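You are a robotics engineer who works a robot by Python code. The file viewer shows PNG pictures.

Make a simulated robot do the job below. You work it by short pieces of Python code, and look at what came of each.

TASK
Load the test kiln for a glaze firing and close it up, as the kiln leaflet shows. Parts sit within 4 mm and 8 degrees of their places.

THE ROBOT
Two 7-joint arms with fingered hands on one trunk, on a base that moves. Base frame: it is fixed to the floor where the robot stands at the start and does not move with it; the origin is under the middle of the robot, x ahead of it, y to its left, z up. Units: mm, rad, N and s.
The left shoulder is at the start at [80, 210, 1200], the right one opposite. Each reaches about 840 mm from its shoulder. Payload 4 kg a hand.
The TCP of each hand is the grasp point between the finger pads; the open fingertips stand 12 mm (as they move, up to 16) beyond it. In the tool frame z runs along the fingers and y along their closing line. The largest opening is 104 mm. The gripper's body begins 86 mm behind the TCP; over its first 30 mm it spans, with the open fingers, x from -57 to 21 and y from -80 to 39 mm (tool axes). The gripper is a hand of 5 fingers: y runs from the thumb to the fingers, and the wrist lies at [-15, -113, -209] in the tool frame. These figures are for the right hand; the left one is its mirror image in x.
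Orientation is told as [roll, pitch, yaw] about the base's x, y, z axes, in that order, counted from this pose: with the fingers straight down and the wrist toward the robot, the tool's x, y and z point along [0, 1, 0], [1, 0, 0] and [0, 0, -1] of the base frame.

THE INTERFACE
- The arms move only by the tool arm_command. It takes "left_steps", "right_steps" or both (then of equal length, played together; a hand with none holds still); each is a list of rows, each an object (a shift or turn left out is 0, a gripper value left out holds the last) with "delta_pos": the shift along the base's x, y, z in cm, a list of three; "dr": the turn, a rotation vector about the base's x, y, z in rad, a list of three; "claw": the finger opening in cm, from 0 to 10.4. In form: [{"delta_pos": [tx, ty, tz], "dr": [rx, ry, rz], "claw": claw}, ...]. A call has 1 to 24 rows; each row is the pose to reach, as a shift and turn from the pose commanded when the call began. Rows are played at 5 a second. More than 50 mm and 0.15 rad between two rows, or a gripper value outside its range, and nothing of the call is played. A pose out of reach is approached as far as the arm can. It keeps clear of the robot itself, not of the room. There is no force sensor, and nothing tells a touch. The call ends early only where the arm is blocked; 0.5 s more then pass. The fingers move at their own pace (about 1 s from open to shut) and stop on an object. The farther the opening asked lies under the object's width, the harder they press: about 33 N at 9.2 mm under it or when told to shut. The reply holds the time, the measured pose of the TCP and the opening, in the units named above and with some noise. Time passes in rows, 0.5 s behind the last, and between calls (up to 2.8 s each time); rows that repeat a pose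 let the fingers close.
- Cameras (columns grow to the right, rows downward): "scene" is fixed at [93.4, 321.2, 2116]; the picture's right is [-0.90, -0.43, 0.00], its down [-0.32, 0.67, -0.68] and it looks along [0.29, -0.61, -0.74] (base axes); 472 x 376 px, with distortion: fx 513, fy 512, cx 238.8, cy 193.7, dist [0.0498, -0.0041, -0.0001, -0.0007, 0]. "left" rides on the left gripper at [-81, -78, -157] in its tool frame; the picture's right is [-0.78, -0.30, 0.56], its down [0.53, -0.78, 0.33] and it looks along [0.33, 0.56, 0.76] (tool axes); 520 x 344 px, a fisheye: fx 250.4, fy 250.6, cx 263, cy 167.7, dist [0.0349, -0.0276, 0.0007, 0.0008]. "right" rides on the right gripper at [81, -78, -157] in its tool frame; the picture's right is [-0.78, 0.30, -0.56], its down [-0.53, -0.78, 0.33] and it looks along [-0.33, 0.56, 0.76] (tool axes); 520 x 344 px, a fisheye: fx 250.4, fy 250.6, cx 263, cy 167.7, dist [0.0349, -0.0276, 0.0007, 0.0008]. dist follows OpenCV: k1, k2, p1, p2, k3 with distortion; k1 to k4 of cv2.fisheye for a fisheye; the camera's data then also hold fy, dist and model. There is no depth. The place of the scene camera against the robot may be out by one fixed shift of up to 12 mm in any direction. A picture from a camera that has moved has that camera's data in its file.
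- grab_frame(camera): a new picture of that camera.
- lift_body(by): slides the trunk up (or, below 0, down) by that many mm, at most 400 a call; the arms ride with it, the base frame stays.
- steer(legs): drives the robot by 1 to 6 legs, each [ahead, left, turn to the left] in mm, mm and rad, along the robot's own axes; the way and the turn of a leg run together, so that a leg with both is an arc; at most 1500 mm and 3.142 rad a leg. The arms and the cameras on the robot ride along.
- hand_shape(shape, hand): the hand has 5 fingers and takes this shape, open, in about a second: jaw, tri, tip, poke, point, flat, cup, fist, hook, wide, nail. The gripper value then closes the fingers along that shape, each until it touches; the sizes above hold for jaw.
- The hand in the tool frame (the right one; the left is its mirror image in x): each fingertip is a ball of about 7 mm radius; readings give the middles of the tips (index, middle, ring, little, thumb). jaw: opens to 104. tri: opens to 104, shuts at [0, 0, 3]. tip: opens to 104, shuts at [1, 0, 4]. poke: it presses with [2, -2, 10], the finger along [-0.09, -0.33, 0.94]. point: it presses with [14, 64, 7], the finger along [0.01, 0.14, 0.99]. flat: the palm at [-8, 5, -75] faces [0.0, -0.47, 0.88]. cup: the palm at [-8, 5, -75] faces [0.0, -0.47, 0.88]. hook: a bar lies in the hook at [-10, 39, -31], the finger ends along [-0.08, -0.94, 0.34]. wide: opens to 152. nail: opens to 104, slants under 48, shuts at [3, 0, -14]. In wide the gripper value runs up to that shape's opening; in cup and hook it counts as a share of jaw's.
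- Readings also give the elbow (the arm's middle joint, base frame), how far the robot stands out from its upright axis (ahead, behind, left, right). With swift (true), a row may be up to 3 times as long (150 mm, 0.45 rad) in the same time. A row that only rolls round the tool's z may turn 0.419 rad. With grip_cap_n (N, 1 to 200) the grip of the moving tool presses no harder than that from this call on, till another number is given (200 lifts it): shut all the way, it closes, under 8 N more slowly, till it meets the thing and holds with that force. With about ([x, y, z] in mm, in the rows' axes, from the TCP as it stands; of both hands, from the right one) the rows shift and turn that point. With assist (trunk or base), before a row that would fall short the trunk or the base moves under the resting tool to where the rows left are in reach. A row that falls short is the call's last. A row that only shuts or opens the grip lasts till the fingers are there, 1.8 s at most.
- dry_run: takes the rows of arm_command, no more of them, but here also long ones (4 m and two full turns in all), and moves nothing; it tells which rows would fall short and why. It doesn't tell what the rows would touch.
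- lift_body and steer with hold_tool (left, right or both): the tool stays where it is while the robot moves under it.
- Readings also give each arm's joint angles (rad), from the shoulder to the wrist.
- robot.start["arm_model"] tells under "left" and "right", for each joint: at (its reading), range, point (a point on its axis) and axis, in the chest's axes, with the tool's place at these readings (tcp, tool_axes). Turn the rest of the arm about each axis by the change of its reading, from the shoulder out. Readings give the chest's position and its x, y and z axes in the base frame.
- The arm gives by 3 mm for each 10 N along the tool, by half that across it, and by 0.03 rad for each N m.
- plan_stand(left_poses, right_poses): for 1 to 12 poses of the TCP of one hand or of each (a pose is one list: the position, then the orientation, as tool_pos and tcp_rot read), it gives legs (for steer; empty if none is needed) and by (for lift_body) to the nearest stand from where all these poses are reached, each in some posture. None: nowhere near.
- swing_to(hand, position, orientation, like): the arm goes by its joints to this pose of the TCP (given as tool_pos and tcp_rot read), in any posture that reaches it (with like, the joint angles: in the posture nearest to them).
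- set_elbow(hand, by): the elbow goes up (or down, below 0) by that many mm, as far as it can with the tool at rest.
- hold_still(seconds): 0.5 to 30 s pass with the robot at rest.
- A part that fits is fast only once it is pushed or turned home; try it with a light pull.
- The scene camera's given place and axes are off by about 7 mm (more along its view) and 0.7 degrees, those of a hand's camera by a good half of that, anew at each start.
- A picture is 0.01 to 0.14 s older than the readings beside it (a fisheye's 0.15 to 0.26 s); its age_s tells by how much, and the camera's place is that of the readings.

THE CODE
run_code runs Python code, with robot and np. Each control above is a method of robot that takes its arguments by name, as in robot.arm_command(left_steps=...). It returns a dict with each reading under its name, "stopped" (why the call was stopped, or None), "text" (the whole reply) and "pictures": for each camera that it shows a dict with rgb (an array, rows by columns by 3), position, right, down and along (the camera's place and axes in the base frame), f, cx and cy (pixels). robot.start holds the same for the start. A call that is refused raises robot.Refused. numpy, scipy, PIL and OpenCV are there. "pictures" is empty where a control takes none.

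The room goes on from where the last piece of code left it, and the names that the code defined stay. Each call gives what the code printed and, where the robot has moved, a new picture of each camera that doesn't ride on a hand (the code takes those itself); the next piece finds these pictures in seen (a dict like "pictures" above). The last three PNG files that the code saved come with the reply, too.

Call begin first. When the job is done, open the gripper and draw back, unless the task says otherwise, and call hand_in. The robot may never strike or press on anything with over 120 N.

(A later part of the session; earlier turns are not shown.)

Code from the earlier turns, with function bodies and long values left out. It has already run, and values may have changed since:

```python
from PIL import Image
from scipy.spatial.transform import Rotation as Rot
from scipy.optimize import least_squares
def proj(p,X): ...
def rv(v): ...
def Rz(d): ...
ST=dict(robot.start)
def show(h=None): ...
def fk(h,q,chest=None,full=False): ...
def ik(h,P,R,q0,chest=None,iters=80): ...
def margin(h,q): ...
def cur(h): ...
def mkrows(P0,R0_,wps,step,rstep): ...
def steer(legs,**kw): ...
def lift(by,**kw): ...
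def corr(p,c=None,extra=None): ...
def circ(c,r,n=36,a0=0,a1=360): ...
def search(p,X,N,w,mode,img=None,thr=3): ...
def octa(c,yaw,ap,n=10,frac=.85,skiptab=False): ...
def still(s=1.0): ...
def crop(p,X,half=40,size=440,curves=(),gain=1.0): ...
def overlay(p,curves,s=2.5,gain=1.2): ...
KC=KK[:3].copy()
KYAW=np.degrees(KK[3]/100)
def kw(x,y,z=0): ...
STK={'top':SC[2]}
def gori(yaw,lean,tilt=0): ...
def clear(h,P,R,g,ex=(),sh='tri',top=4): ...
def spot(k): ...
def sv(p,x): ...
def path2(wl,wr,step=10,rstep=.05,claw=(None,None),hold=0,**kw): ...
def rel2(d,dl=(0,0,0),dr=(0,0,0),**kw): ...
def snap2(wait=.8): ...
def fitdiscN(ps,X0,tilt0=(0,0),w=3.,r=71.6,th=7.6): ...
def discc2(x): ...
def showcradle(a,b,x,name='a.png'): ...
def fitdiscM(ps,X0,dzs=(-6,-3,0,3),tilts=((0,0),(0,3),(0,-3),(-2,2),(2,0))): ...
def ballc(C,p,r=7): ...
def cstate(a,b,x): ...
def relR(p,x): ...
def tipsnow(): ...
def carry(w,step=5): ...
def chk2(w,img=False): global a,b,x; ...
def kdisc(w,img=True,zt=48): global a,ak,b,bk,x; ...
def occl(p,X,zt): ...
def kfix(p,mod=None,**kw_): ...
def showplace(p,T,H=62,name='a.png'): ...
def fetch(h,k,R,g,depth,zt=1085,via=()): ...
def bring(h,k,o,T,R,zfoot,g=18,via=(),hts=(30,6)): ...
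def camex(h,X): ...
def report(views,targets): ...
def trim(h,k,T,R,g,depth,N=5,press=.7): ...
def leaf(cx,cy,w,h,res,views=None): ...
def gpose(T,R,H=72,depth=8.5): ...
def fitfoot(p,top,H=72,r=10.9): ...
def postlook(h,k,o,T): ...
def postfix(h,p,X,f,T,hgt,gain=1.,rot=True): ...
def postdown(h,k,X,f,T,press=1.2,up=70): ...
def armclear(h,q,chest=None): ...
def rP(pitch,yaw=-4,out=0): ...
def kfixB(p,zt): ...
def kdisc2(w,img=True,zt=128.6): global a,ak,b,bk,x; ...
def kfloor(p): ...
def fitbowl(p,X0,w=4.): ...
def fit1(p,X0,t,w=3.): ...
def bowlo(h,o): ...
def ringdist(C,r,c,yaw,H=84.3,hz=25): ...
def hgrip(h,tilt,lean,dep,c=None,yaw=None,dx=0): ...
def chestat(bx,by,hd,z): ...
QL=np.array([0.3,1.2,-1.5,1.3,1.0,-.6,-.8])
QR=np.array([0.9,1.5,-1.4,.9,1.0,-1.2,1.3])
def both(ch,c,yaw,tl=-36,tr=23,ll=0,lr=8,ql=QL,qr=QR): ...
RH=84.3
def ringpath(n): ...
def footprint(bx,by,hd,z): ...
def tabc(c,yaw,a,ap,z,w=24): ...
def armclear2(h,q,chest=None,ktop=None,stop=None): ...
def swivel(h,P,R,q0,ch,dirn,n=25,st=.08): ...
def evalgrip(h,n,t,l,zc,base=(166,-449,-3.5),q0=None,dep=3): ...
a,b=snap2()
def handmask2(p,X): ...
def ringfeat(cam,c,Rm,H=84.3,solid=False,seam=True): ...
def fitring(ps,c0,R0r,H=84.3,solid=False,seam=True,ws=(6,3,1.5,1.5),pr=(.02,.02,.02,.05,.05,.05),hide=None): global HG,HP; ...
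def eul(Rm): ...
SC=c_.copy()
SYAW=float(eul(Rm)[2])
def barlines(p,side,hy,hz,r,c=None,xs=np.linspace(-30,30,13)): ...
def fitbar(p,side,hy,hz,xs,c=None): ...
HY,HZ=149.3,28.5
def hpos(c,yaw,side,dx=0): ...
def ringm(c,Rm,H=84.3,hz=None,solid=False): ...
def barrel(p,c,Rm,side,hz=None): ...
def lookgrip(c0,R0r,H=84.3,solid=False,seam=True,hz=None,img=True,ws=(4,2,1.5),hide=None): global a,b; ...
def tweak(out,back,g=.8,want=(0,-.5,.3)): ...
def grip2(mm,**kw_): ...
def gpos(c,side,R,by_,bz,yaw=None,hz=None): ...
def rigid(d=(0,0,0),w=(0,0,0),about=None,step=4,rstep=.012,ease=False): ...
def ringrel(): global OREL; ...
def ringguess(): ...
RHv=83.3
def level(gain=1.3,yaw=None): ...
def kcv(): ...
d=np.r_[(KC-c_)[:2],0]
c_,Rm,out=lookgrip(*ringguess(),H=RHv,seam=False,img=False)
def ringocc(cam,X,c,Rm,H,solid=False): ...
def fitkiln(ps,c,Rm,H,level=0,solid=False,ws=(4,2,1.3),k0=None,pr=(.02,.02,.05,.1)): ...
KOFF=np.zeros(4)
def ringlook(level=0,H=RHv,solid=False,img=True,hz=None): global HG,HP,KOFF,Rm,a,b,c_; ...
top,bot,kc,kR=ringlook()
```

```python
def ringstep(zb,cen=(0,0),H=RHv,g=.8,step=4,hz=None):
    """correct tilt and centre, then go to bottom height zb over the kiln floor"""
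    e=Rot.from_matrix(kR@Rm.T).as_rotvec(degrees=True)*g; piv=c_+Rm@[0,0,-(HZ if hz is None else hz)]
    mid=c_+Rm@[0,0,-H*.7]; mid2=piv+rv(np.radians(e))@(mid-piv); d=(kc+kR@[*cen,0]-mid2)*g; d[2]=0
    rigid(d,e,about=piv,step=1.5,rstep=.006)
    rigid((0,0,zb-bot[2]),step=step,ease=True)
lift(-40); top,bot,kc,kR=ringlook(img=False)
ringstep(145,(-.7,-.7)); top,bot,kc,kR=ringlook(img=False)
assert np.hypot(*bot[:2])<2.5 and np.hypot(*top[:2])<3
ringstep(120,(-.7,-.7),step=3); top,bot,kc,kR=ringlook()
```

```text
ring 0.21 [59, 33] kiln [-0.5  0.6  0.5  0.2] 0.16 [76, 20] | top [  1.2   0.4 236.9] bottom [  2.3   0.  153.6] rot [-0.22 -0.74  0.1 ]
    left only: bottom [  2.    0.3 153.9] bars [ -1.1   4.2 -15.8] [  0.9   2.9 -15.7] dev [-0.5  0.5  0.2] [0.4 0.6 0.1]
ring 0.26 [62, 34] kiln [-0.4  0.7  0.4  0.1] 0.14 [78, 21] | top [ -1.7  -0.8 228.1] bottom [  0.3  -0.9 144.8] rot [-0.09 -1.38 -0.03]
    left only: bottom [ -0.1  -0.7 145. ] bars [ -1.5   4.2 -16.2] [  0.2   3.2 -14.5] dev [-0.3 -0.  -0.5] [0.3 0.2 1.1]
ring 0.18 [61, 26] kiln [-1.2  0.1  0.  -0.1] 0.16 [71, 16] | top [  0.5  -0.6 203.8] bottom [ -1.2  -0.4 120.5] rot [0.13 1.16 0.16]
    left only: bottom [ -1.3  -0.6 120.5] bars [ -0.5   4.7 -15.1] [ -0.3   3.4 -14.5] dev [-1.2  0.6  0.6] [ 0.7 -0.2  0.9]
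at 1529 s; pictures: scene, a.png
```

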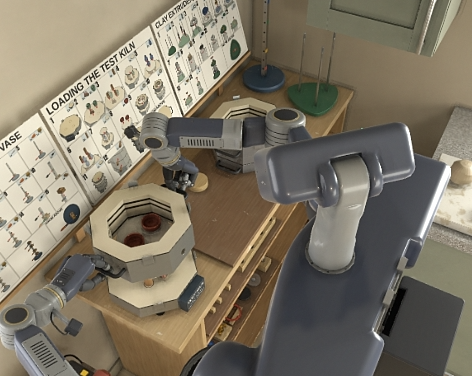

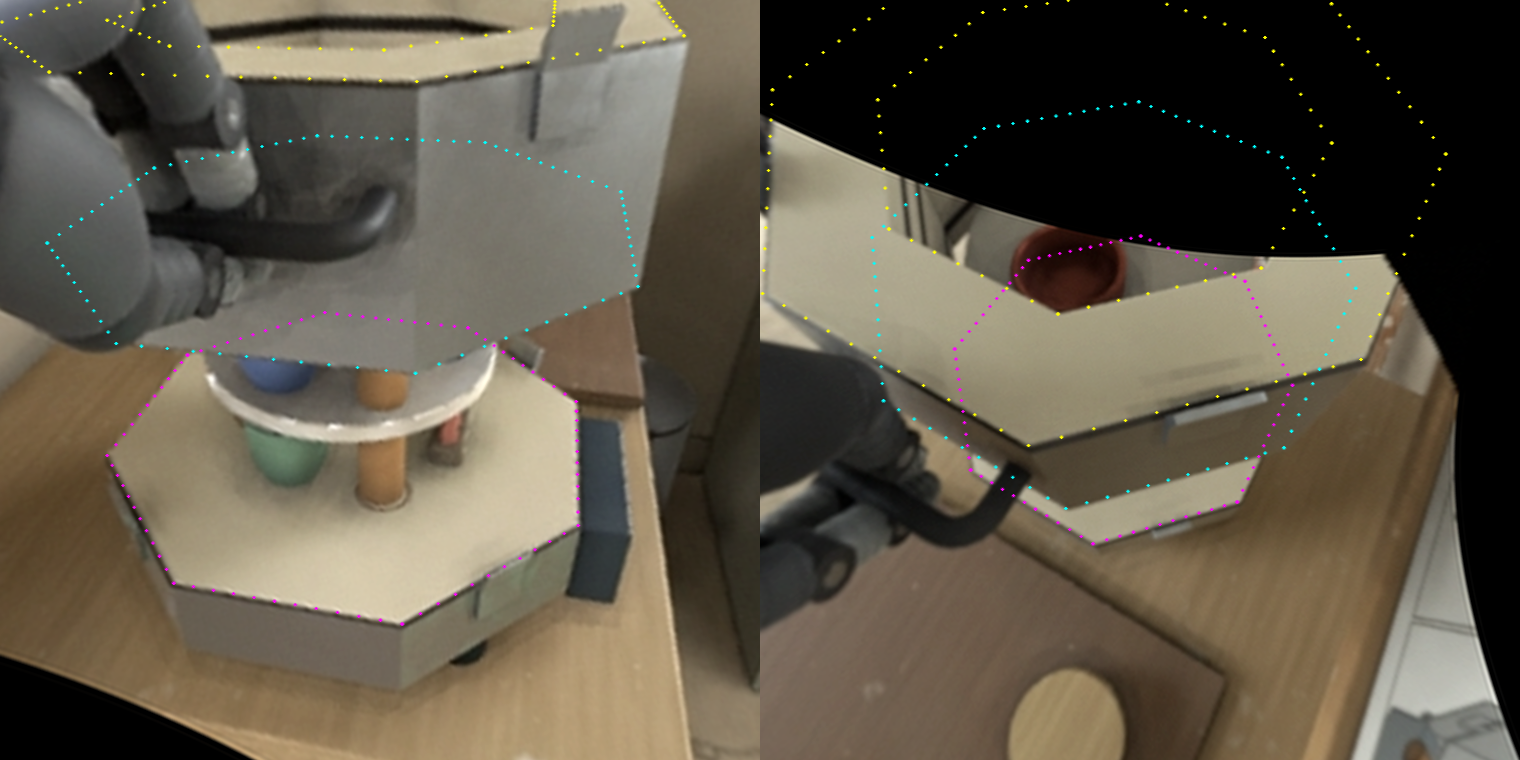

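```python
for zb,cen in ((92,(-.7,-.7)),(64,(-.6,-.6)),(40,(-.2,-.2)),(18,(0,0))):
    ringstep(zb,cen,g=.5,step=3.5); top,bot,kc,kR=ringlook(img=zb==18)
    assert np.hypot(*bot[:2])<3.5 and np.hypot(*top[:2])<3.5 and abs(bot[2]-zb)<3
for h in ('left','right'): show(h); print(armclear2(h,np.array(ST[h+'_joint angles'])))
```

```text
ring 0.16 [64, 30] kiln [-0.9 -0.  -0.9  0. ] 0.18 [51, 20] | top [ -1.4  -1.2 176. ] bottom [-2.  -0.9 92.7] rot [0.24 0.4  0.36]
    left only: bottom [-1.2  0.6 92.9] bars [ -2.5   4.7 -16.1] [  0.4   5.3 -15.4] dev [-1.4 -0.5 -0.1] [0.  1.4 0.3]
ring 0.24 [59, 30] kiln [-0.6  0.6  0.6  0.1] 0.08 [33, 8] | top [ -0.3  -1.9 147.8] bottom [-0.  -2.1 64.5] rot [-0.15 -0.17  0.2 ]
    left only: bottom [-0.1 -2.  64.6] bars [ -1.4   5.8 -17.3] [  1.8   5.3 -17.5] dev [-1.9 -0.7 -0.3] [0.1 1.9 1.1]
ring 0.25 [58, 32] kiln [ 0.2  0.4 -0.2  0.2] 0.2 [47, 21] | top [ -0.4  -0.3 124.4] bottom [-1.2 -0.5 41.1] rot [-0.11  0.52 -0.13]
    left only: bottom [-1.9 -1.3 39.8] bars [ -1.7   5.8 -17.2] [  1.8   5.  -18.7] dev [-0.9 -0.2 -0.1] [0.1 2.7 0.2]
ring 0.3 [56, 31] kiln [ 1.3 -0.6 -0.9  0.1] 0.11 [35, 0] | top [ -1.8  -0.8 102.5] bottom [-1.9 -0.8 19.2] rot [-0.01  0.03 -0.15]
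    left only: bottom [-1.7 -0.9 18.6] bars [ -1.9   6.9 -17. ] [  1.5   5.1 -18.5] dev [-0.7 -0.7  0. ] [-0.6  1.2  0.9]
left [ 672.7 -161.4  975.8] [ -9.3 -38.1 -85.7] gap 0.0 q [ 0.24  0.83 -0.88  0.52  2.05 -1.31 -1.76] elb [ 426.1  137.3 1157.4]
base [128.2, -121.2, -0.063] chest [132.8, -122.0, 1372.5] t 1544.3
[(91, 'ledge'), (101, 'leaf'), (139, 'board')]
right [ 652.2 -443.1  977.4] [ -4.4  22.7 -99.3] gap 0.0 q [ 0.7   1.21 -1.6   1.09  1.07 -1.56  2.08] elb [ 384.4 -540.3 1267.1]
base [128.2, -121.2, -0.063] chest [132.8, -122.0, 1372.5] t 1544.3
[(40, 'load'), (132, 'ledge'), (133, 'leaf')]
at 1544 s; pictures: scene, a.png
```

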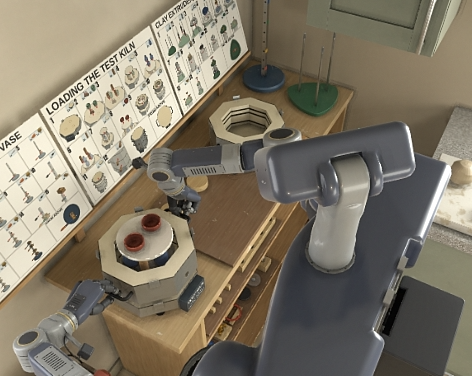

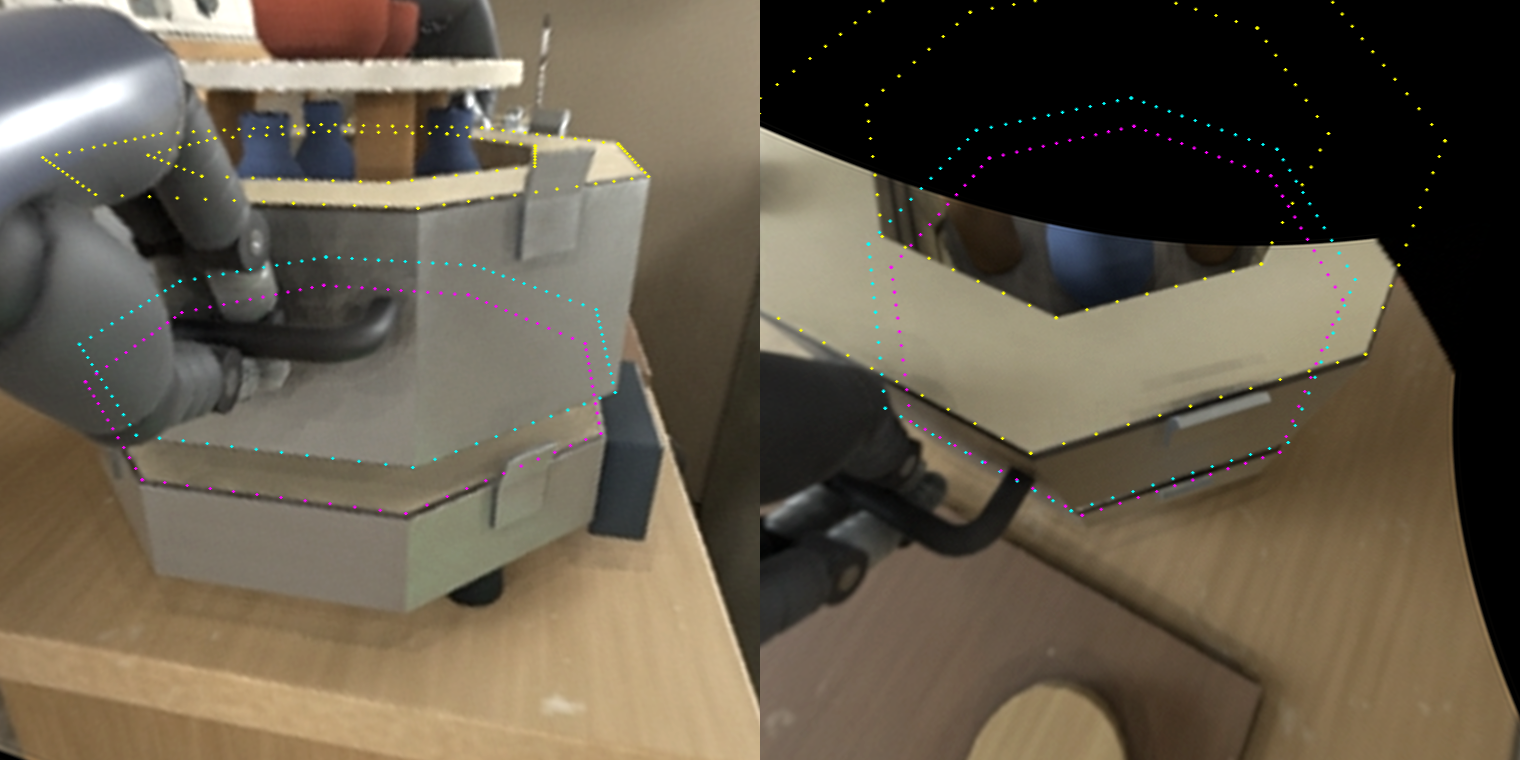

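```python
ringstep(7,(0,0),g=.7,step=2.5); top,bot,kc,kR=ringlook(img=False)
assert np.hypot(*bot[:2])<3
ringstep(-3.5,(0,0),g=.6,step=1.5); top,bot,kc,kR=ringlook()
print(ST['left_fingertips'],ST['right_fingertips'])
```

```text
ring 0.13 [50, 29] kiln [-0.6  2.3  1.2 -0.5] 0.07 [15, 0] | top [ 2.  -2.  88.7] bottom [ 1.7 -1.8  5.4] rot [0.14 0.17 0.8 ]
    left only: bottom [ 1.6 -1.8  4.9] bars [ -2.7   6.8 -17.7] [  1.6   5.1 -18.6] dev [-0.3 -0.3  0.3] [0.4 2.3 0.8]
ring 0.19 [50, 29] kiln [ 3.9  5.1 -4.  -0.1] 0.11 [5, 0] | top [-4.1 -3.9 89.3] bottom [-3.6 -4.1  6. ] rot [-0.12 -0.38 -0.36]
    left only: bottom [-2.  -1.9  5.6] bars [ -2.5   7.4 -18.4] [  1.5   5.  -19.4] dev [-0.3 -0.5  3.3] [-0.5  2.3  4.8]
[[-8.6, 8.2, 5.2], [8.4, -0.9, 1.5], [24.6, -4.2, -63.9], [37.4, -5.3, -71.2], [-0.7, 4.6, -1.6]] [[9.1, 4.6, 4.2], [-10.3, -2.9, -1.6], [-24.9, -3.9, -66.0], [-36.9, -6.1, -71.1], [0.6, 4.1, -0.9]]
at 1551 s; pictures: scene, a.png
```

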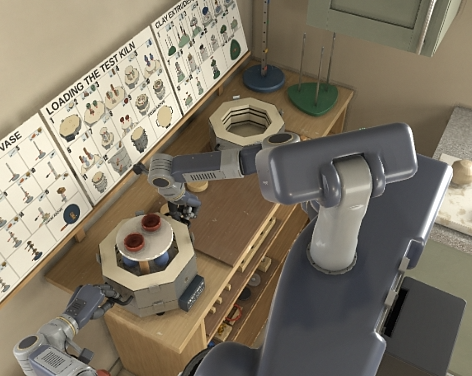

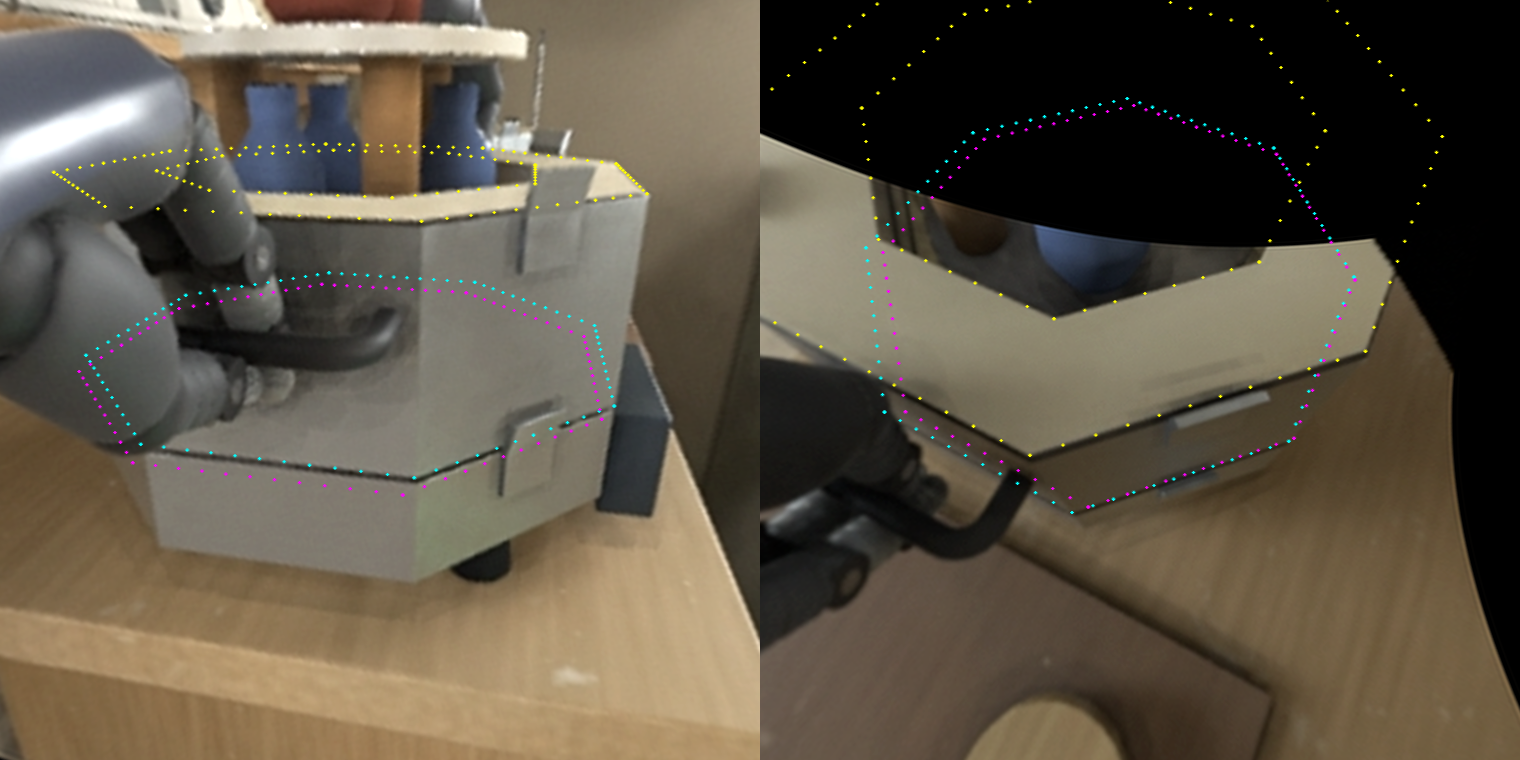

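```python
KOFF=np.array([-.2,.5,.3,0])
def barmove(tl,tr,step=2,hz=None):
    """move each hand so that its bar comes to this place (y,z) in the tool frame"""
    w=[]
    for p,s,t in ((a,1,tl),(b,-1,tr)):
        h=p['h']; P,R=cur(h); now=BAR[h]; new=np.array([now[0],*t]); w.append([(P+R@(now-new),R)]); BAR[h]=new
    return path2(*w,step=step)
def barsnow(H=RHv,solid=False,hz=None,img=True,seam=False):
    global c_,Rm,BAR
    c_,Rm,BAR=lookgrip(c_,Rm,H=H,solid=solid,seam=seam,hz=hz,img=img)
grip2(7); still(1.5)
barsnow(img=False)
barmove((1.5,-8),(1,-8)); grip2(17); still(.8)
barsnow()
```

```text
ring [ 664.2 -302.9 1005.2] [-0.23  0.12 -3.79] 0.16 [52, 30]
   left [-0.2  0.  -0.1] bar in tool, jacket gap [ -2.6   9.7 -19.5] 0.8 dev [-1.2  0.8  1.1] gap 4.2 [[-9.7, 13.1, 5.6], [9.7, 3.5, 1.8], [-2.1, 4.3, -1.7]]
   right [ 0.6 -0.1  0.2] bar in tool, jacket gap [  1.7  -0.4 -21.2] -3.1 dev [-0.3 -1.9  2.1] gap 6.5 [[9.2, 10.2, 4.5], [-9.8, 10.9, 3.9], [-0.6, -11.2, 3.3]]
ring [ 664.4 -301.7 1004.3] [-0.36  0.05 -3.72] 0.25 [54, 33]
   left [-0.9 -0.8 -0.5] bar in tool, jacket gap [-1.3  2.  -7.3] 1.2 dev [-2.3  2.1  0.4] gap 16.2 [[-9.4, 16.5, 4.2], [9.3, 15.3, 4.2], [-0.1, -16.0, 3.0]]
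   right [0.9 0.3 0. ] bar in tool, jacket gap [ 1.5 -0.3 -7.9] 0.3 dev [-0.4 -1.5  0.8] gap 17.4 [[8.9, 15.9, 3.6], [-8.7, 16.0, 3.7], [0.0, -16.1, 2.9]]
at 1561 s; pictures: scene, a.png
```

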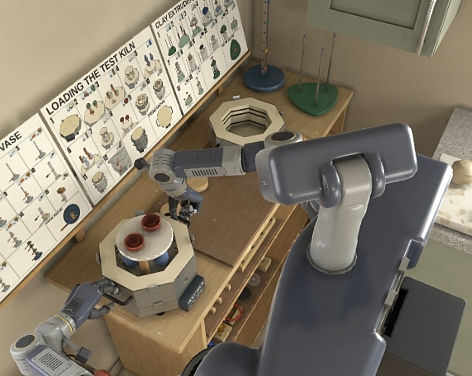

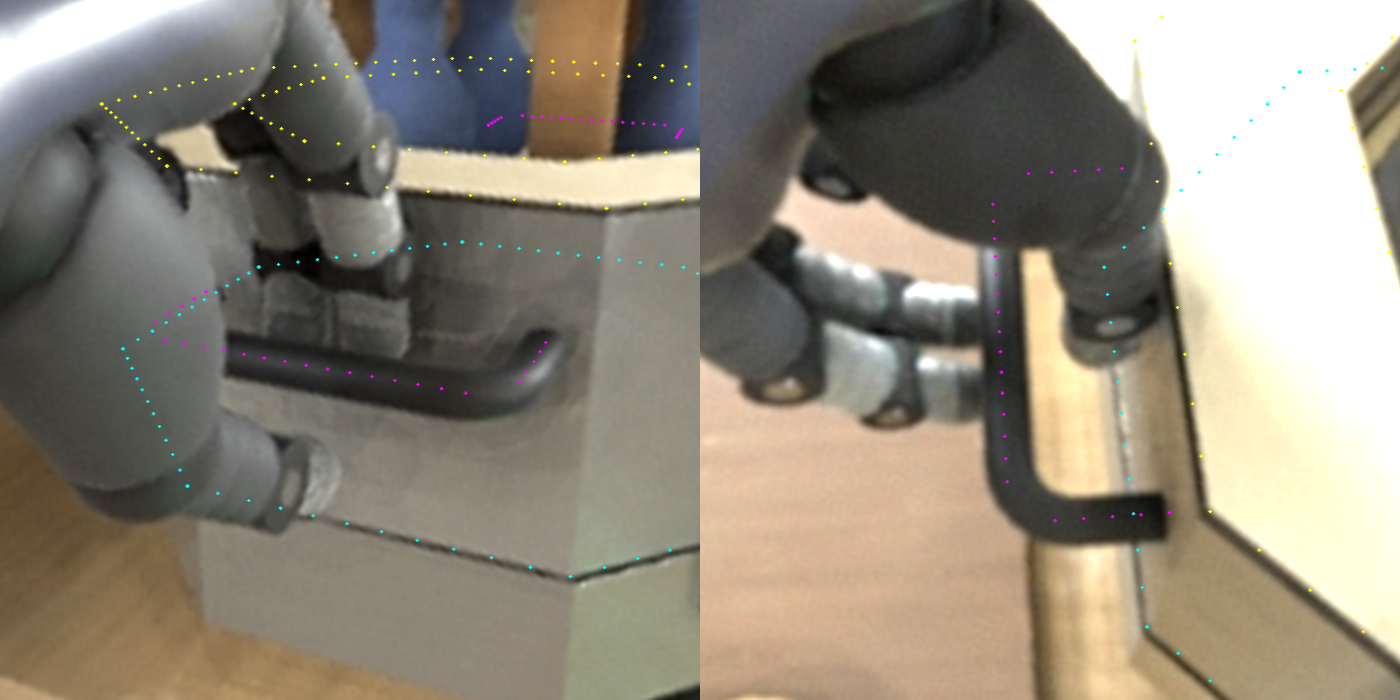

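```python
barmove((0,2),(-.3,2)); barmove((0,55),(0,55),step=8)
STK['kiln']=KC[2]+RH; STK['top']=SC[2]-RH
a,b=snap2()
c_,Rm,e,n=fitring([a,b],c_,Rm,H=84,seam=True,ws=(3,1.5)); print(c_-KC,eul(Rm),e,n)
x,e,n=fitdiscM([a,b],kw(-1.3,-1.4,138),dzs=(-1,1),tilts=((0,0),)); print('shelf2',(x[:3]-KC).round(1),x[3:].round(1),e,n)
Image.fromarray(np.hstack([crop(corr(a),kw(-20,30,60),170,760,[],1.15),crop(corr(b),kw(0,-30,100),150,760,[discc2(np.r_[kw(-1.3,-1.4,138),0,0])],1.15)])).save('a.png')
```

```text
[ 0.08  1.73 85.38] [-0.14 -0.16 -4.37] 0.28 [88, 50]
shelf2 [ -1.3  -2.6 137.6] [-0.7  0.2] 0.13 [69, 19]
at 1565 s; pictures: scene, a.png
```

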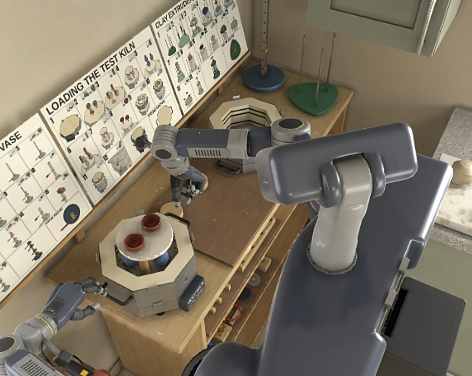

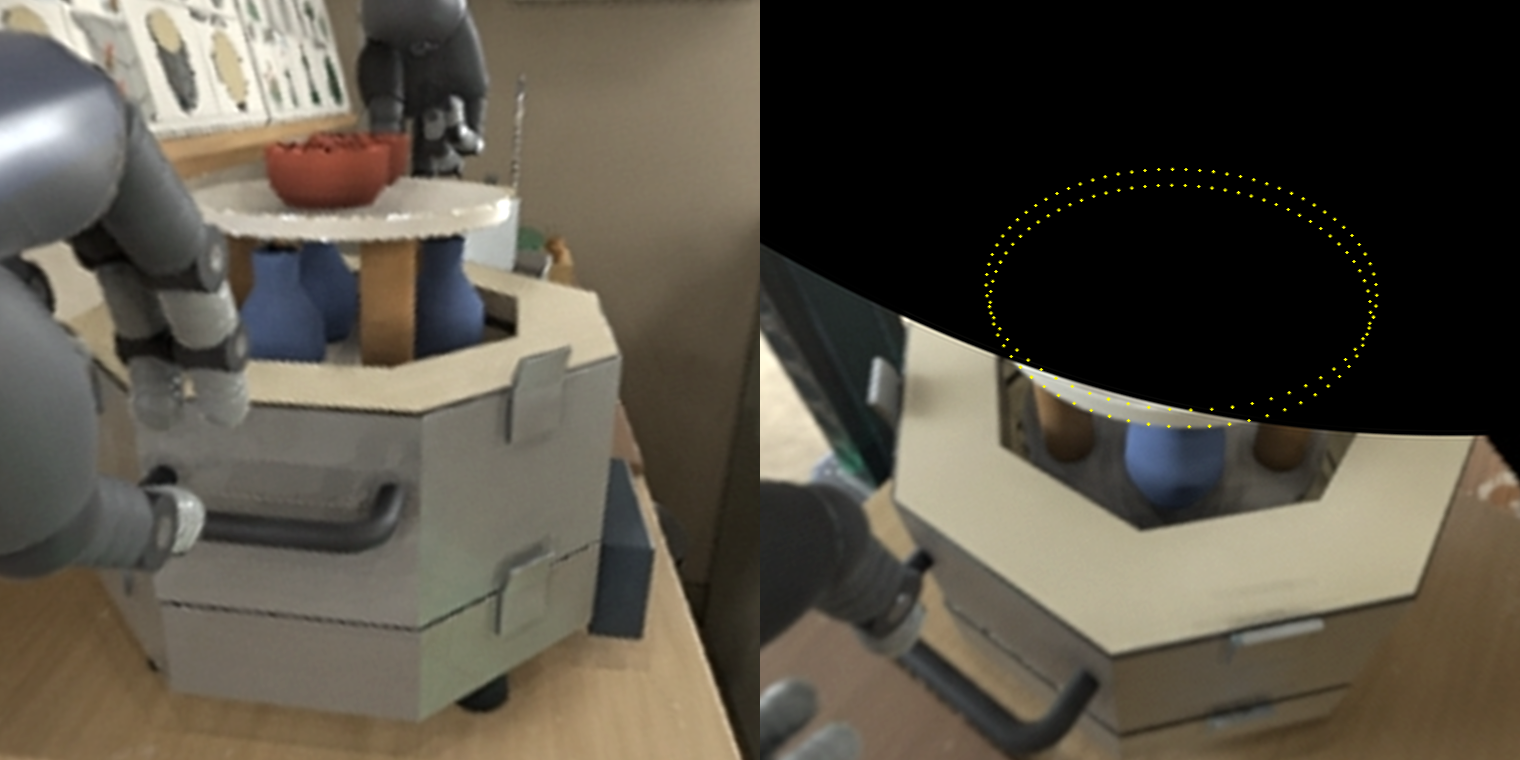

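```python
def evalbase(n,base,zc,tl,ll,tr,lr,hz=None,show_=True):
    src=SC-[0,0,n*RH]; ch=chestat(*base,zc); res=[]
    for h,s,t,l,q0 in (('left',1,tl,ll,QL),('right',-1,tr,lr,QR)):
        R=gori(SYAW-90,l,t); P=gpos(src,s,R,2.5,-13,hz=hz); q=q0; o=[]
        for d in ([0,0,0],[-32,25,28]):
            q,e,er=ik(h,P+d,R,q,ch); o.append((round(e),round(float(margin(h,q).min()),2),round(float(q[3]),2),armclear2(h,q,ch,KC[2]+n*RH,SC[2]-n*RH)[0]))
        res.append(o)
    if show_: print(base,zc,(tl,ll,tr,lr),'L',res[0],'R',res[1])
    return res
for base in ((166,-449,-3.5),(172,-455,-10),(172,-455,-16)):
    for zc in (1250,1300,1340):
        evalbase(1,base,zc,-39,0,23,0)
```

```text
(166, -449, -3.5) 1250 (-39, 0, 23, 0) L [(0, 0.44, 0.48, (-2, 'kiln')), (0, 0.8, 0.88, (-4, 'kiln'))] R [(0, 0.56, 0.71, (68, 'stack')), (0, 0.46, 1.01, (95, 'stack'))]
(166, -449, -3.5) 1300 (-39, 0, 23, 0) L [(0, 0.15, 0.18, (25, 'kiln')), (0, 0.7, 0.74, (12, 'load'))] R [(0, 0.6, 0.63, (68, 'stack')), (0, 0.55, 0.97, (95, 'stack'))]
(166, -449, -3.5) 1340 (-39, 0, 23, 0) L [(10, 0.03, 0.06, (41, 'kiln')), (0, 0.55, 0.58, (25, 'kiln'))] R [(0, 0.51, 0.54, (68, 'stack')), (0, 0.63, 0.91, (95, 'stack'))]
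(172, -455, -10) 1250 (-39, 0, 23, 0) L [(0, 0.72, 0.76, (-16, 'kiln')), (0, 0.88, 1.08, (-17, 'kiln'))] R [(0, 0.57, 0.66, (68, 'stack')), (0, 0.46, 0.97, (95, 'stack'))]
(172, -455, -10) 1300 (-39, 0, 23, 0) L [(0, 0.54, 0.58, (3, 'kiln')), (0, 0.8, 0.95, (-2, 'load'))] R [(0, 0.55, 0.58, (68, 'stack')), (0, 0.55, 0.93, (95, 'stack'))]
(172, -455, -10) 1340 (-39, 0, 23, 0) L [(0, 0.32, 0.36, (24, 'kiln')), (0, 0.74, 0.82, (10, 'load'))] R [(0, 0.45, 0.48, (68, 'stack')), (0, 0.63, 0.88, (95, 'stack'))]
(172, -455, -16) 1250 (-39, 0, 23, 0) L [(0, 0.8, 0.92, (-26, 'kiln')), (0, 0.94, 1.2, (-28, 'kiln'))] R [(0, 0.47, 0.51, (68, 'stack')), (0, 0.47, 0.87, (95, 'stack'))]
(172, -455, -16) 1300 (-39, 0, 23, 0) L [(0, 0.71, 0.76, (-4, 'kiln')), (0, 0.86, 1.08, (-11, 'load'))] R [(0, 0.38, 0.42, (68, 'stack')), (0, 0.56, 0.82, (95, 'stack'))]
(172, -455, -16) 1340 (-39, 0, 23, 0) L [(0, 0.55, 0.58, (13, 'kiln')), (0, 0.79, 0.96, (1, 'load'))] R [(0, 0.25, 0.29, (68, 'stack')), (0, 0.64, 0.76, (95, 'stack'))]
at 1565 s; pictures: none, as the robot has not moved
```

```python
def sw2(h,P,R,q0,ch,sgn,n=14,st=.16):
    q,e,er=ik(h,P,R,q0,ch); out=[]; prev=None
    for i in range(n):
        p,r,pts,axs=fk(h,q,ch,True); out.append((q.copy(),pts[3]))
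        J=np.vstack([np.cross(axs,p-pts).T/300,axs.T]); nv=np.linalg.svd(J)[2][-1]
        if prev is None: nv=nv*np.sign(nv[2])*sgn
        elif nv@prev<0: nv=-nv
        prev=nv; q,e,er=ik(h,P,R,q+nv*st*2,ch)
        if e>1 or margin(h,q).min()<.06: break
    return out
for n,base,zc,tl,hz in ((1,(170,-452,-7),1270,-39,None),(2,(170,-452,-7),1220,-20,9.5)):
    ch=chestat(*base,zc); R=gori(SYAW-90,0,tl); P=gpos(SC-[0,0,n*RH],1,R,2.5,-13,hz=hz); print('part',n)
    for q,el in sw2('left',P,R,QL,ch,1,10): 
        q2=ik('left',P+[-32,25,28],R,q,ch)[0]
        print('   ',q.round(2),el.round(),margin('left',q).min().round(2),armclear2('left',q,ch,KC[2]+n*RH,SC[2]-n*RH)[:2],armclear2('left',q2,ch,KC[2]+n*RH,SC[2]-n*RH)[:2])
```

```text
part 1
    [-0.25  0.96 -0.94  0.57  2.19 -0.77 -1.64] [ 504. -322. 1089.] 0.54 [(-3, 'kiln'), (10, 'load')] [(-4, 'load'), (-1, 'kiln')]
    [-0.29  0.92 -0.72  0.57  1.97 -0.82 -1.6 ] [ 490. -332. 1076.] 0.54 [(-6, 'kiln'), (23, 'load')] [(-11, 'kiln'), (11, 'load')]
    [-0.35  0.89 -0.5   0.57  1.77 -0.88 -1.58] [ 476. -344. 1067.] 0.54 [(-6, 'kiln'), (35, 'load')] [(-12, 'kiln'), (27, 'load')]
    [-0.42  0.87 -0.26  0.57  1.57 -0.93 -1.57] [ 463. -358. 1061.] 0.54 [(-3, 'kiln'), (47, 'load')] [(-2, 'kiln'), (42, 'load')]
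    [-0.49  0.86 -0.02  0.57  1.38 -0.99 -1.58] [ 450. -374. 1059.] 0.54 [(3, 'kiln'), (59, 'load')] [(5, 'kiln'), (55, 'load')]
    [-0.57  0.86  0.22  0.57  1.2  -1.04 -1.59] [ 438. -392. 1061.] 0.54 [(11, 'kiln'), (63, 'ledge')] [(12, 'kiln'), (67, 'load')]
    [-0.64  0.88  0.47  0.57  1.01 -1.1  -1.62] [ 429. -410. 1066.] 0.54 [(20, 'kiln'), (63, 'ledge')] [(20, 'kiln'), (77, 'load')]
    [-0.7   0.92  0.71  0.57  0.83 -1.14 -1.66] [ 421. -428. 1076.] 0.54 [(29, 'kiln'), (63, 'ledge')] [(28, 'kiln'), (85, 'load')]
    [-0.75  0.96  0.95  0.57  0.64 -1.19 -1.71] [ 416. -446. 1089.] 0.54 [(39, 'kiln'), (63, 'ledge')] [(38, 'kiln'), (91, 'load')]
    [-0.79  1.02  1.18  0.57  0.45 -1.22 -1.77] [ 414. -461. 1106.] 0.54 [(47, 'kiln'), (63, 'ledge')] [(49, 'kiln'), (95, 'ledge')]
part 2
    [-0.29  1.11 -1.13  0.56  1.88 -0.76 -1.18] [ 525. -340. 1079.] 0.53 [(-53, 'kiln'), (4, 'load')] [(-77, 'kiln'), (-18, 'load')]
    [-0.32  1.06 -0.92  0.56  1.66 -0.82 -1.17] [ 512. -347. 1062.] 0.53 [(-41, 'kiln'), (16, 'load')] [(-61, 'kiln'), (0, 'load')]
    [-0.37  1.01 -0.69  0.56  1.46 -0.88 -1.17] [ 498. -357. 1049.] 0.53 [(-33, 'kiln'), (31, 'load')] [(-43, 'kiln'), (21, 'load')]
    [-0.43  0.98 -0.45  0.56  1.26 -0.94 -1.18] [ 484. -370. 1039.] 0.53 [(-23, 'kiln'), (47, 'load')] [(-26, 'kiln'), (44, 'load')]
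    [-0.5   0.96 -0.21  0.56  1.07 -0.99 -1.21] [ 469. -385. 1033.] 0.53 [(-12, 'kiln'), (62, 'ledge')] [(-14, 'kiln'), (63, 'load')]
    [-0.57  0.96  0.04  0.56  0.89 -1.04 -1.25] [ 455. -401. 1032.] 0.53 [(-1, 'kiln'), (62, 'ledge')] [(-3, 'kiln'), (73, 'board')]
    [-0.64  0.97  0.28  0.56  0.71 -1.08 -1.3 ] [ 442. -419. 1035.] 0.53 [(8, 'kiln'), (62, 'ledge')] [(8, 'kiln'), (76, 'board')]
    [-0.71  0.99  0.53  0.56  0.53 -1.12 -1.35] [ 431. -436. 1042.] 0.53 [(17, 'kiln'), (62, 'ledge')] [(18, 'kiln'), (85, 'board')]
    [-0.76  1.03  0.77  0.56  0.34 -1.14 -1.41] [ 422. -453. 1053.] 0.53 [(26, 'kiln'), (62, 'ledge')] [(26, 'kiln'), (95, 'ledge')]
    [-0.81  1.08  1.01  0.56  0.15 -1.16 -1.48] [ 416. -469. 1069.] 0.53 [(34, 'kiln'), (62, 'ledge')] [(35, 'kiln'), (95, 'ledge')]
at 1565 s; pictures: none, as the robot has not moved
```

```python
for base in ((168,-450,-4),(172,-452,-7),(176,-455,-10)):
    for zc in (1300,1325,1350):
        for tl in (-35,):
            evalbase(1,base,zc,tl,0,23,0)
```

```text
(168, -450, -4) 1300 (-35, 0, 23, 0) L [(0, 0.27, 0.31, (30, 'kiln')), (0, 0.76, 0.79, (9, 'load'))] R [(0, 0.61, 0.64, (68, 'stack')), (0, 0.55, 0.97, (95, 'stack'))]
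(168, -450, -4) 1325 (-35, 0, 23, 0) L [(0, 0.05, 0.09, (48, 'kiln')), (0, 0.67, 0.71, (20, 'load'))] R [(0, 0.56, 0.59, (68, 'stack')), (0, 0.6, 0.94, (95, 'stack'))]
(168, -450, -4) 1350 (-35, 0, 23, 0) L [(8, 0.03, 0.06, (54, 'kiln')), (0, 0.57, 0.61, (30, 'load'))] R [(0, 0.49, 0.53, (68, 'stack')), (0, 0.65, 0.9, (95, 'stack'))]
(172, -452, -7) 1300 (-35, 0, 23, 0) L [(0, 0.46, 0.49, (20, 'kiln')), (0, 0.85, 0.89, (0, 'load'))] R [(0, 0.59, 0.63, (68, 'stack')), (0, 0.55, 0.96, (95, 'stack'))]
(172, -452, -7) 1325 (-35, 0, 23, 0) L [(0, 0.32, 0.36, (33, 'kiln')), (0, 0.78, 0.82, (10, 'load'))] R [(0, 0.54, 0.57, (68, 'stack')), (0, 0.6, 0.93, (95, 'stack'))]
(172, -452, -7) 1350 (-35, 0, 23, 0) L [(0, 0.11, 0.14, (49, 'kiln')), (0, 0.69, 0.73, (21, 'load'))] R [(0, 0.47, 0.51, (68, 'stack')), (0, 0.65, 0.89, (95, 'stack'))]
(176, -455, -10) 1300 (-35, 0, 23, 0) L [(0, 0.6, 0.64, (4, 'load')), (0, 0.89, 0.99, (-7, 'load'))] R [(0, 0.58, 0.61, (68, 'stack')), (0, 0.55, 0.95, (95, 'stack'))]
(176, -455, -10) 1325 (-35, 0, 23, 0) L [(0, 0.49, 0.53, (19, 'load')), (0, 0.85, 0.92, (1, 'load'))] R [(0, 0.52, 0.56, (68, 'stack')), (0, 0.59, 0.92, (95, 'stack'))]
(176, -455, -10) 1350 (-35, 0, 23, 0) L [(0, 0.35, 0.39, (35, 'load')), (0, 0.8, 0.84, (13, 'load'))] R [(0, 0.45, 0.49, (68, 'stack')), (0, 0.64, 0.88, (95, 'stack'))]
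at 1565 s; pictures: none, as the robot has not moved
```

```python
TL,LL,TR,LR=-36,0,23,0
def rel_to(base_from,base_to,P,R):
    """pose that the hand must have at base_from so that it arrives at P,R at base_to"""
    d=base_from[2]-base_to[2]; return np.r_[base_from[:2],0]+Rz(d)@(np.array(P)-np.r_[base_to[:2],0]),Rz(d)@R
def basenow(): x_,y_,h_=ST['robot x, y, heading']; return np.array([x_,y_,np.degrees(h_)])
def drive(to):
    b0=basenow(); d=Rz(-b0[2])@np.r_[np.array(to[:2])-b0[:2],0]; th=np.radians(to[2]-b0[2])
    if abs(th)>1e-4: d=Rz(-np.degrees(th)/2)@d
    steer([[float(d[0]),float(d[1]),float(th)]]); print('base',basenow().round(1))
def simpath(h,wps,g=17,ex=(),n=40):
    q=np.array(ST[h+'_joint angles']); wa=(1e9,); wh=(1e9,); mg=9
    for P,R in mkrows(*cur(h),wps,n,.15):
        q,e,er=ik(h,P,R,q); mg=min(mg,margin(h,q).min()); wa=min(wa,armclear2(h,q)[0]+(tuple(P.round()),)); wh=min(wh,clear(h,P,R,g,ex,'tri',1)[0]+(tuple(P.round()),))
    print(h,'hand',wh[:2],np.array(wh[2]),'arm',wa[:2],np.array(wa[2]),'mg %.2f'%mg,q.round(2)); return wh[0],wa[0]
rel2((0,0,100),step=20); lift(55)
A=np.array([172,-452,-7.]); src=SC-[0,0,RH]; RL=gori(SYAW-90,LL,TL); RR=gori(SYAW-90,LR,TR)
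hl=gpos(src,1,RL,-.5,40); hr=gpos(src,-1,RR,-.5,40)
wl=rel_to(basenow(),A,np.r_[hl[:2]+[-30,0],1175],RL); wr=rel_to(basenow(),A,np.r_[hr[:2]+[-40,20],1175],RR)
print(wl[0],wr[0]); s1=simpath('left',[wl]); s2=simpath('right',[wr]); assert min(s1+s2)>25
path2([wl],[wr],step=20); show('left'); show('right')
drive(A); show('left'); show('right')
q=np.array(ST['left_joint angles'])
for bz in (40,20,0,-13):
    q,e,er=ik('left',gpos(src,1,RL,0,bz),RL,q,chestat(*basenow(),1330)); print(bz,q.round(2),e,armclear2('left',q,chestat(*basenow(),1330))[:2])
```

```text
[ 609.23 -380.73 1175.  ] [ 598.18 -699.15 1175.  ]
left hand (76.2, 'bowl1') [ 641. -269. 1174.] arm (128, 'load') [ 609. -381. 1175.] mg 0.75 [-0.02  0.96 -1.07  1.06  1.82 -0.71 -1.1 ]
right hand (115.1, 'leaflet') [ 643. -509. 1182.] arm (187, 'leaf') [ 643. -509. 1182.] mg 0.22 [ 1.12  1.48 -1.45  0.93  1.19 -1.55  1.3 ]
left [ 608.3 -381.9 1177. ] [ -0.2 -35.8 -89.8] gap 16.4 q [-0.01  0.94 -1.05  1.07  1.8  -0.72 -1.09] elb [ 458.2   84.6 1246.2]
base [128.2, -121.2, -0.063] chest [130.7, -120.9, 1431.0] t 1571.8
right [ 598.1 -700.1 1175.8] [  0.   22.9 -90.1] gap 18.5 q [ 1.13  1.47 -1.44  0.95  1.17 -1.55  1.32] elb [ 284.9 -617.2 1399.3]
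base [128.2, -121.2, -0.063] chest [130.7, -120.9, 1431.0] t 1571.8
base [ 171.9 -449.1   -7. ]
left [ 638.  -733.8 1177. ] [ -0.1 -35.9 -92.9] gap 16.4 q [-0.01  0.94 -1.05  1.07  1.8  -0.72 -1.09] elb [ 510.6 -263.2 1246.8]
base [171.9, -449.1, -0.122] chest [174.3, -448.1, 1431.2] t 1574.4
right [  612.2 -1050.1  1176.4] [  0.1  22.7 -93.2] gap 18.5 q [ 1.13  1.47 -1.44  0.96  1.17 -1.55  1.32] elb [ 304.2 -956.7 1398.6]
base [171.9, -449.1, -0.122] chest [174.3, -448.1, 1431.2] t 1574.4
40 [-0.18  0.9  -0.89  0.66  2.   -0.8  -1.55] 0.11481016661360026 [(12, 'load'), (41, 'kiln')]
20 [-0.26  0.91 -0.84  0.54  2.05 -0.81 -1.64] 0.07204090063303555 [(20, 'load'), (35, 'kiln')]
0 [-0.34  0.94 -0.78  0.4   2.11 -0.82 -1.74] 0.009062504508552624 [(32, 'load'), (34, 'kiln')]
-13 [-0.41  0.97 -0.74  0.28  2.15 -0.85 -1.83] 0.014831152119342668 [(36, 'kiln'), (43, 'load')]
at 1574 s; pictures: scene
```

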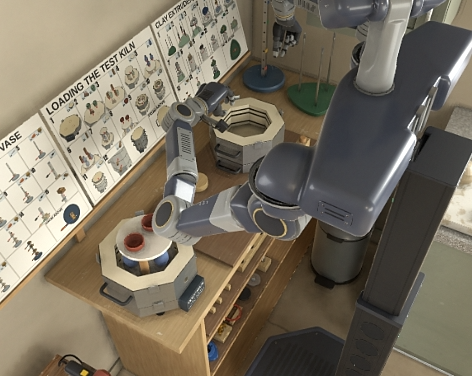

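```python
lift(-63)
hl=gpos(src,1,RL,-.5,20)+[0,0,37]; hr=gpos(src,-1,RR,-.5,20)+[0,0,37]
s1=simpath('left',[(hl,RL)],ex=('handles',)); s2=simpath('right',[(hr,RR)],ex=('handles',)); assert min(s1+s2)>15
path2([(hl,RL)],[(hr,RR)],step=12); show('left'); show('right')
c_,Rm,BAR=lookgrip(src,Rz(SYAW),H=84.3,seam=True,ws=(7,3,1.5))
```

```text
left hand (33.1, 'stack') [ 666. -751. 1012.] arm (44, 'load') [ 666. -751. 1012.] mg 0.50 [-0.27  0.91 -0.83  0.54  2.05 -0.81 -1.65]
right hand (30.4, 'stack') [  647. -1069.  1013.] arm (74, 'cab') [  623. -1059.  1081.] mg 0.51 [ 0.91  1.33 -1.48  0.54  1.13 -1.31  1.2 ]
left [ 667.  -751.5 1010.6] [ -0.1 -35.8 -93. ] gap 16.4 q [-0.27  0.9  -0.8   0.55  2.   -0.81 -1.63] elb [ 491.8 -322.2 1173.1]
base [171.9, -449.3, -0.122] chest [175.5, -451.5, 1370.2] t 1579.0
right [  650.2 -1068.2  1011.1] [  0.   23.  -93.3] gap 18.5 q [ 0.92  1.32 -1.47  0.56  1.11 -1.32  1.21] elb [ 356.8 -925.1 1291.6]
base [171.9, -449.3, -0.122] chest [175.5, -451.5, 1370.2] t 1579.0
ring [ 656.4 -911.   987. ] [ 0.01  0.01 -3.01] 0.12 [112, 52]
   left [0.3 1.2 0.4] bar in tool, jacket gap [ -2.5 -22.3  46.7] 29.9 dev [ 0.9 -0.4 -1.6] gap 16.4 [[-9.4, 16.5, 4.2], [9.1, 16.4, 3.5], [-0.1, -16.0, 3.0]]
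   right [-0.  -0.2  0.5] bar in tool, jacket gap [-1.  13.5 52.5] 28.8 dev [ 1.6  0.7 -1. ] gap 18.5 [[8.9, 15.9, 3.6], [-8.7, 16.0, 3.7], [0.7, -15.4, 3.4]]
at 1580 s; pictures: scene, a.png
```

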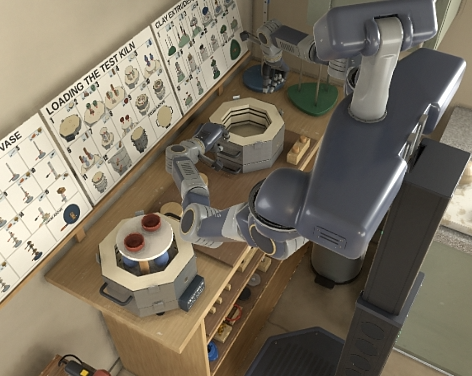

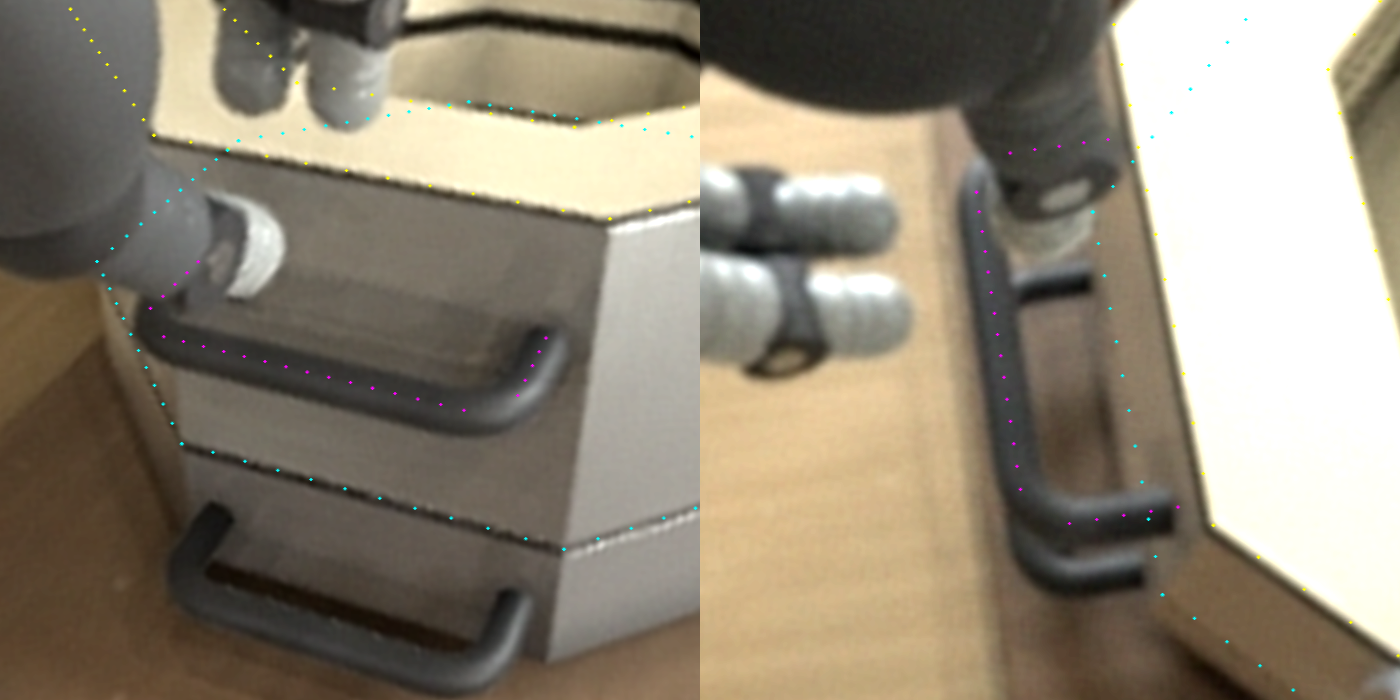

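```python
rel2((0,0,8),step=4); lift(-45)
c_,Rm,BAR=lookgrip(c_,Rm,H=84.3,seam=True,img=False)
def barmove(tl,tr,step=2,x0=None):
    w=[]
    for h,t in (('left',tl),('right',tr)):
        P,R=cur(h); now=BAR[h]; new=np.array([now[0] if x0 is None else x0,*t]); w.append([(P+R@(now-new),R)]); BAR[h]=new
    return path2(*w,step=step)
barmove((-.3,14),(-.3,14),x0=0)
c_,Rm,BAR=lookgrip(c_,Rm,H=84.3,seam=True,img=False)
barmove((-.3,1),(-.3,1),x0=0); barmove((.7,-6.5),(0,-7))
c_,Rm,BAR=lookgrip(c_,Rm,H=84.3,seam=True)
show('left'); print(armclear2('left',np.array(ST['left_joint angles'])))
```

```text
ring [ 656.7 -911.7  986.8] [ 0.05 -0.19 -3.09] 0.19 [103, 41]
   left [0.8 1.  0.2] bar in tool, jacket gap [-2.1 -1.1 16.2] 13.0 dev [0.1 0.4 0.2] gap 16.4 [[-9.4, 16.5, 4.2], [9.1, 16.4, 3.5], [-0.1, -16.0, 3.0]]
   right [-0.3 -0.1  0.2] bar in tool, jacket gap [ 0.  -0.7 17.9] 11.8 dev [-0.2 -0.   0.2] gap 18.5 [[8.9, 15.9, 3.6], [-8.7, 16.0, 3.7], [0.7, -15.4, 3.4]]
ring [ 656.5 -911.   986.2] [-0.06 -0.   -2.89] 0.17 [99, 41]
   left [0.  1.1 0.3] bar in tool, jacket gap [-0.6  0.2 15.1] 12.9 dev [0.1 2.2 0.1] gap 16.4 [[-9.4, 16.5, 4.2], [9.1, 16.4, 3.5], [-0.1, -16.0, 3.0]]
   right [ 0.5 -0.3  1.4] bar in tool, jacket gap [-0.3  0.  13.6] 9.1 dev [0.8 0.9 1. ] gap 18.5 [[8.9, 15.9, 3.6], [-8.7, 16.0, 3.7], [0.7, -15.4, 3.4]]
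ring [ 657.2 -911.   985.9] [-0.04 -0.39 -3.03] 0.21 [71, 33]
   left [ 0.9  0.2 -0.3] bar in tool, jacket gap [ 0.4  1.2 -5.7] 0.9 dev [ 0.9  2.3 -0.5] gap 16.2 [[-9.4, 16.5, 4.2], [8.4, 15.4, 4.0], [-0.1, -16.0, 3.0]]
   right [-0.3 -0.9  1.8] bar in tool, jacket gap [ 0.1 -0.7 -6.5] 0.7 dev [ 0.1 -0.6  1.2] gap 18.5 [[8.9, 15.9, 3.6], [-8.7, 16.0, 3.7], [0.7, -15.4, 3.4]]
left [ 664.4 -764.3  951.6] [ -0.1 -35.8 -93. ] gap 16.2 q [-0.33  0.92 -0.78  0.45  2.07 -0.81 -1.71] elb [ 489.5 -332.5 1131.8]
base [171.9, -449.3, -0.122] chest [175.2, -451.8, 1324.8] t 1589.4
[(26, 'kiln'), (30, 'load'), (66, 'ledge')]
at 1590 s; pictures: scene, a.png
```

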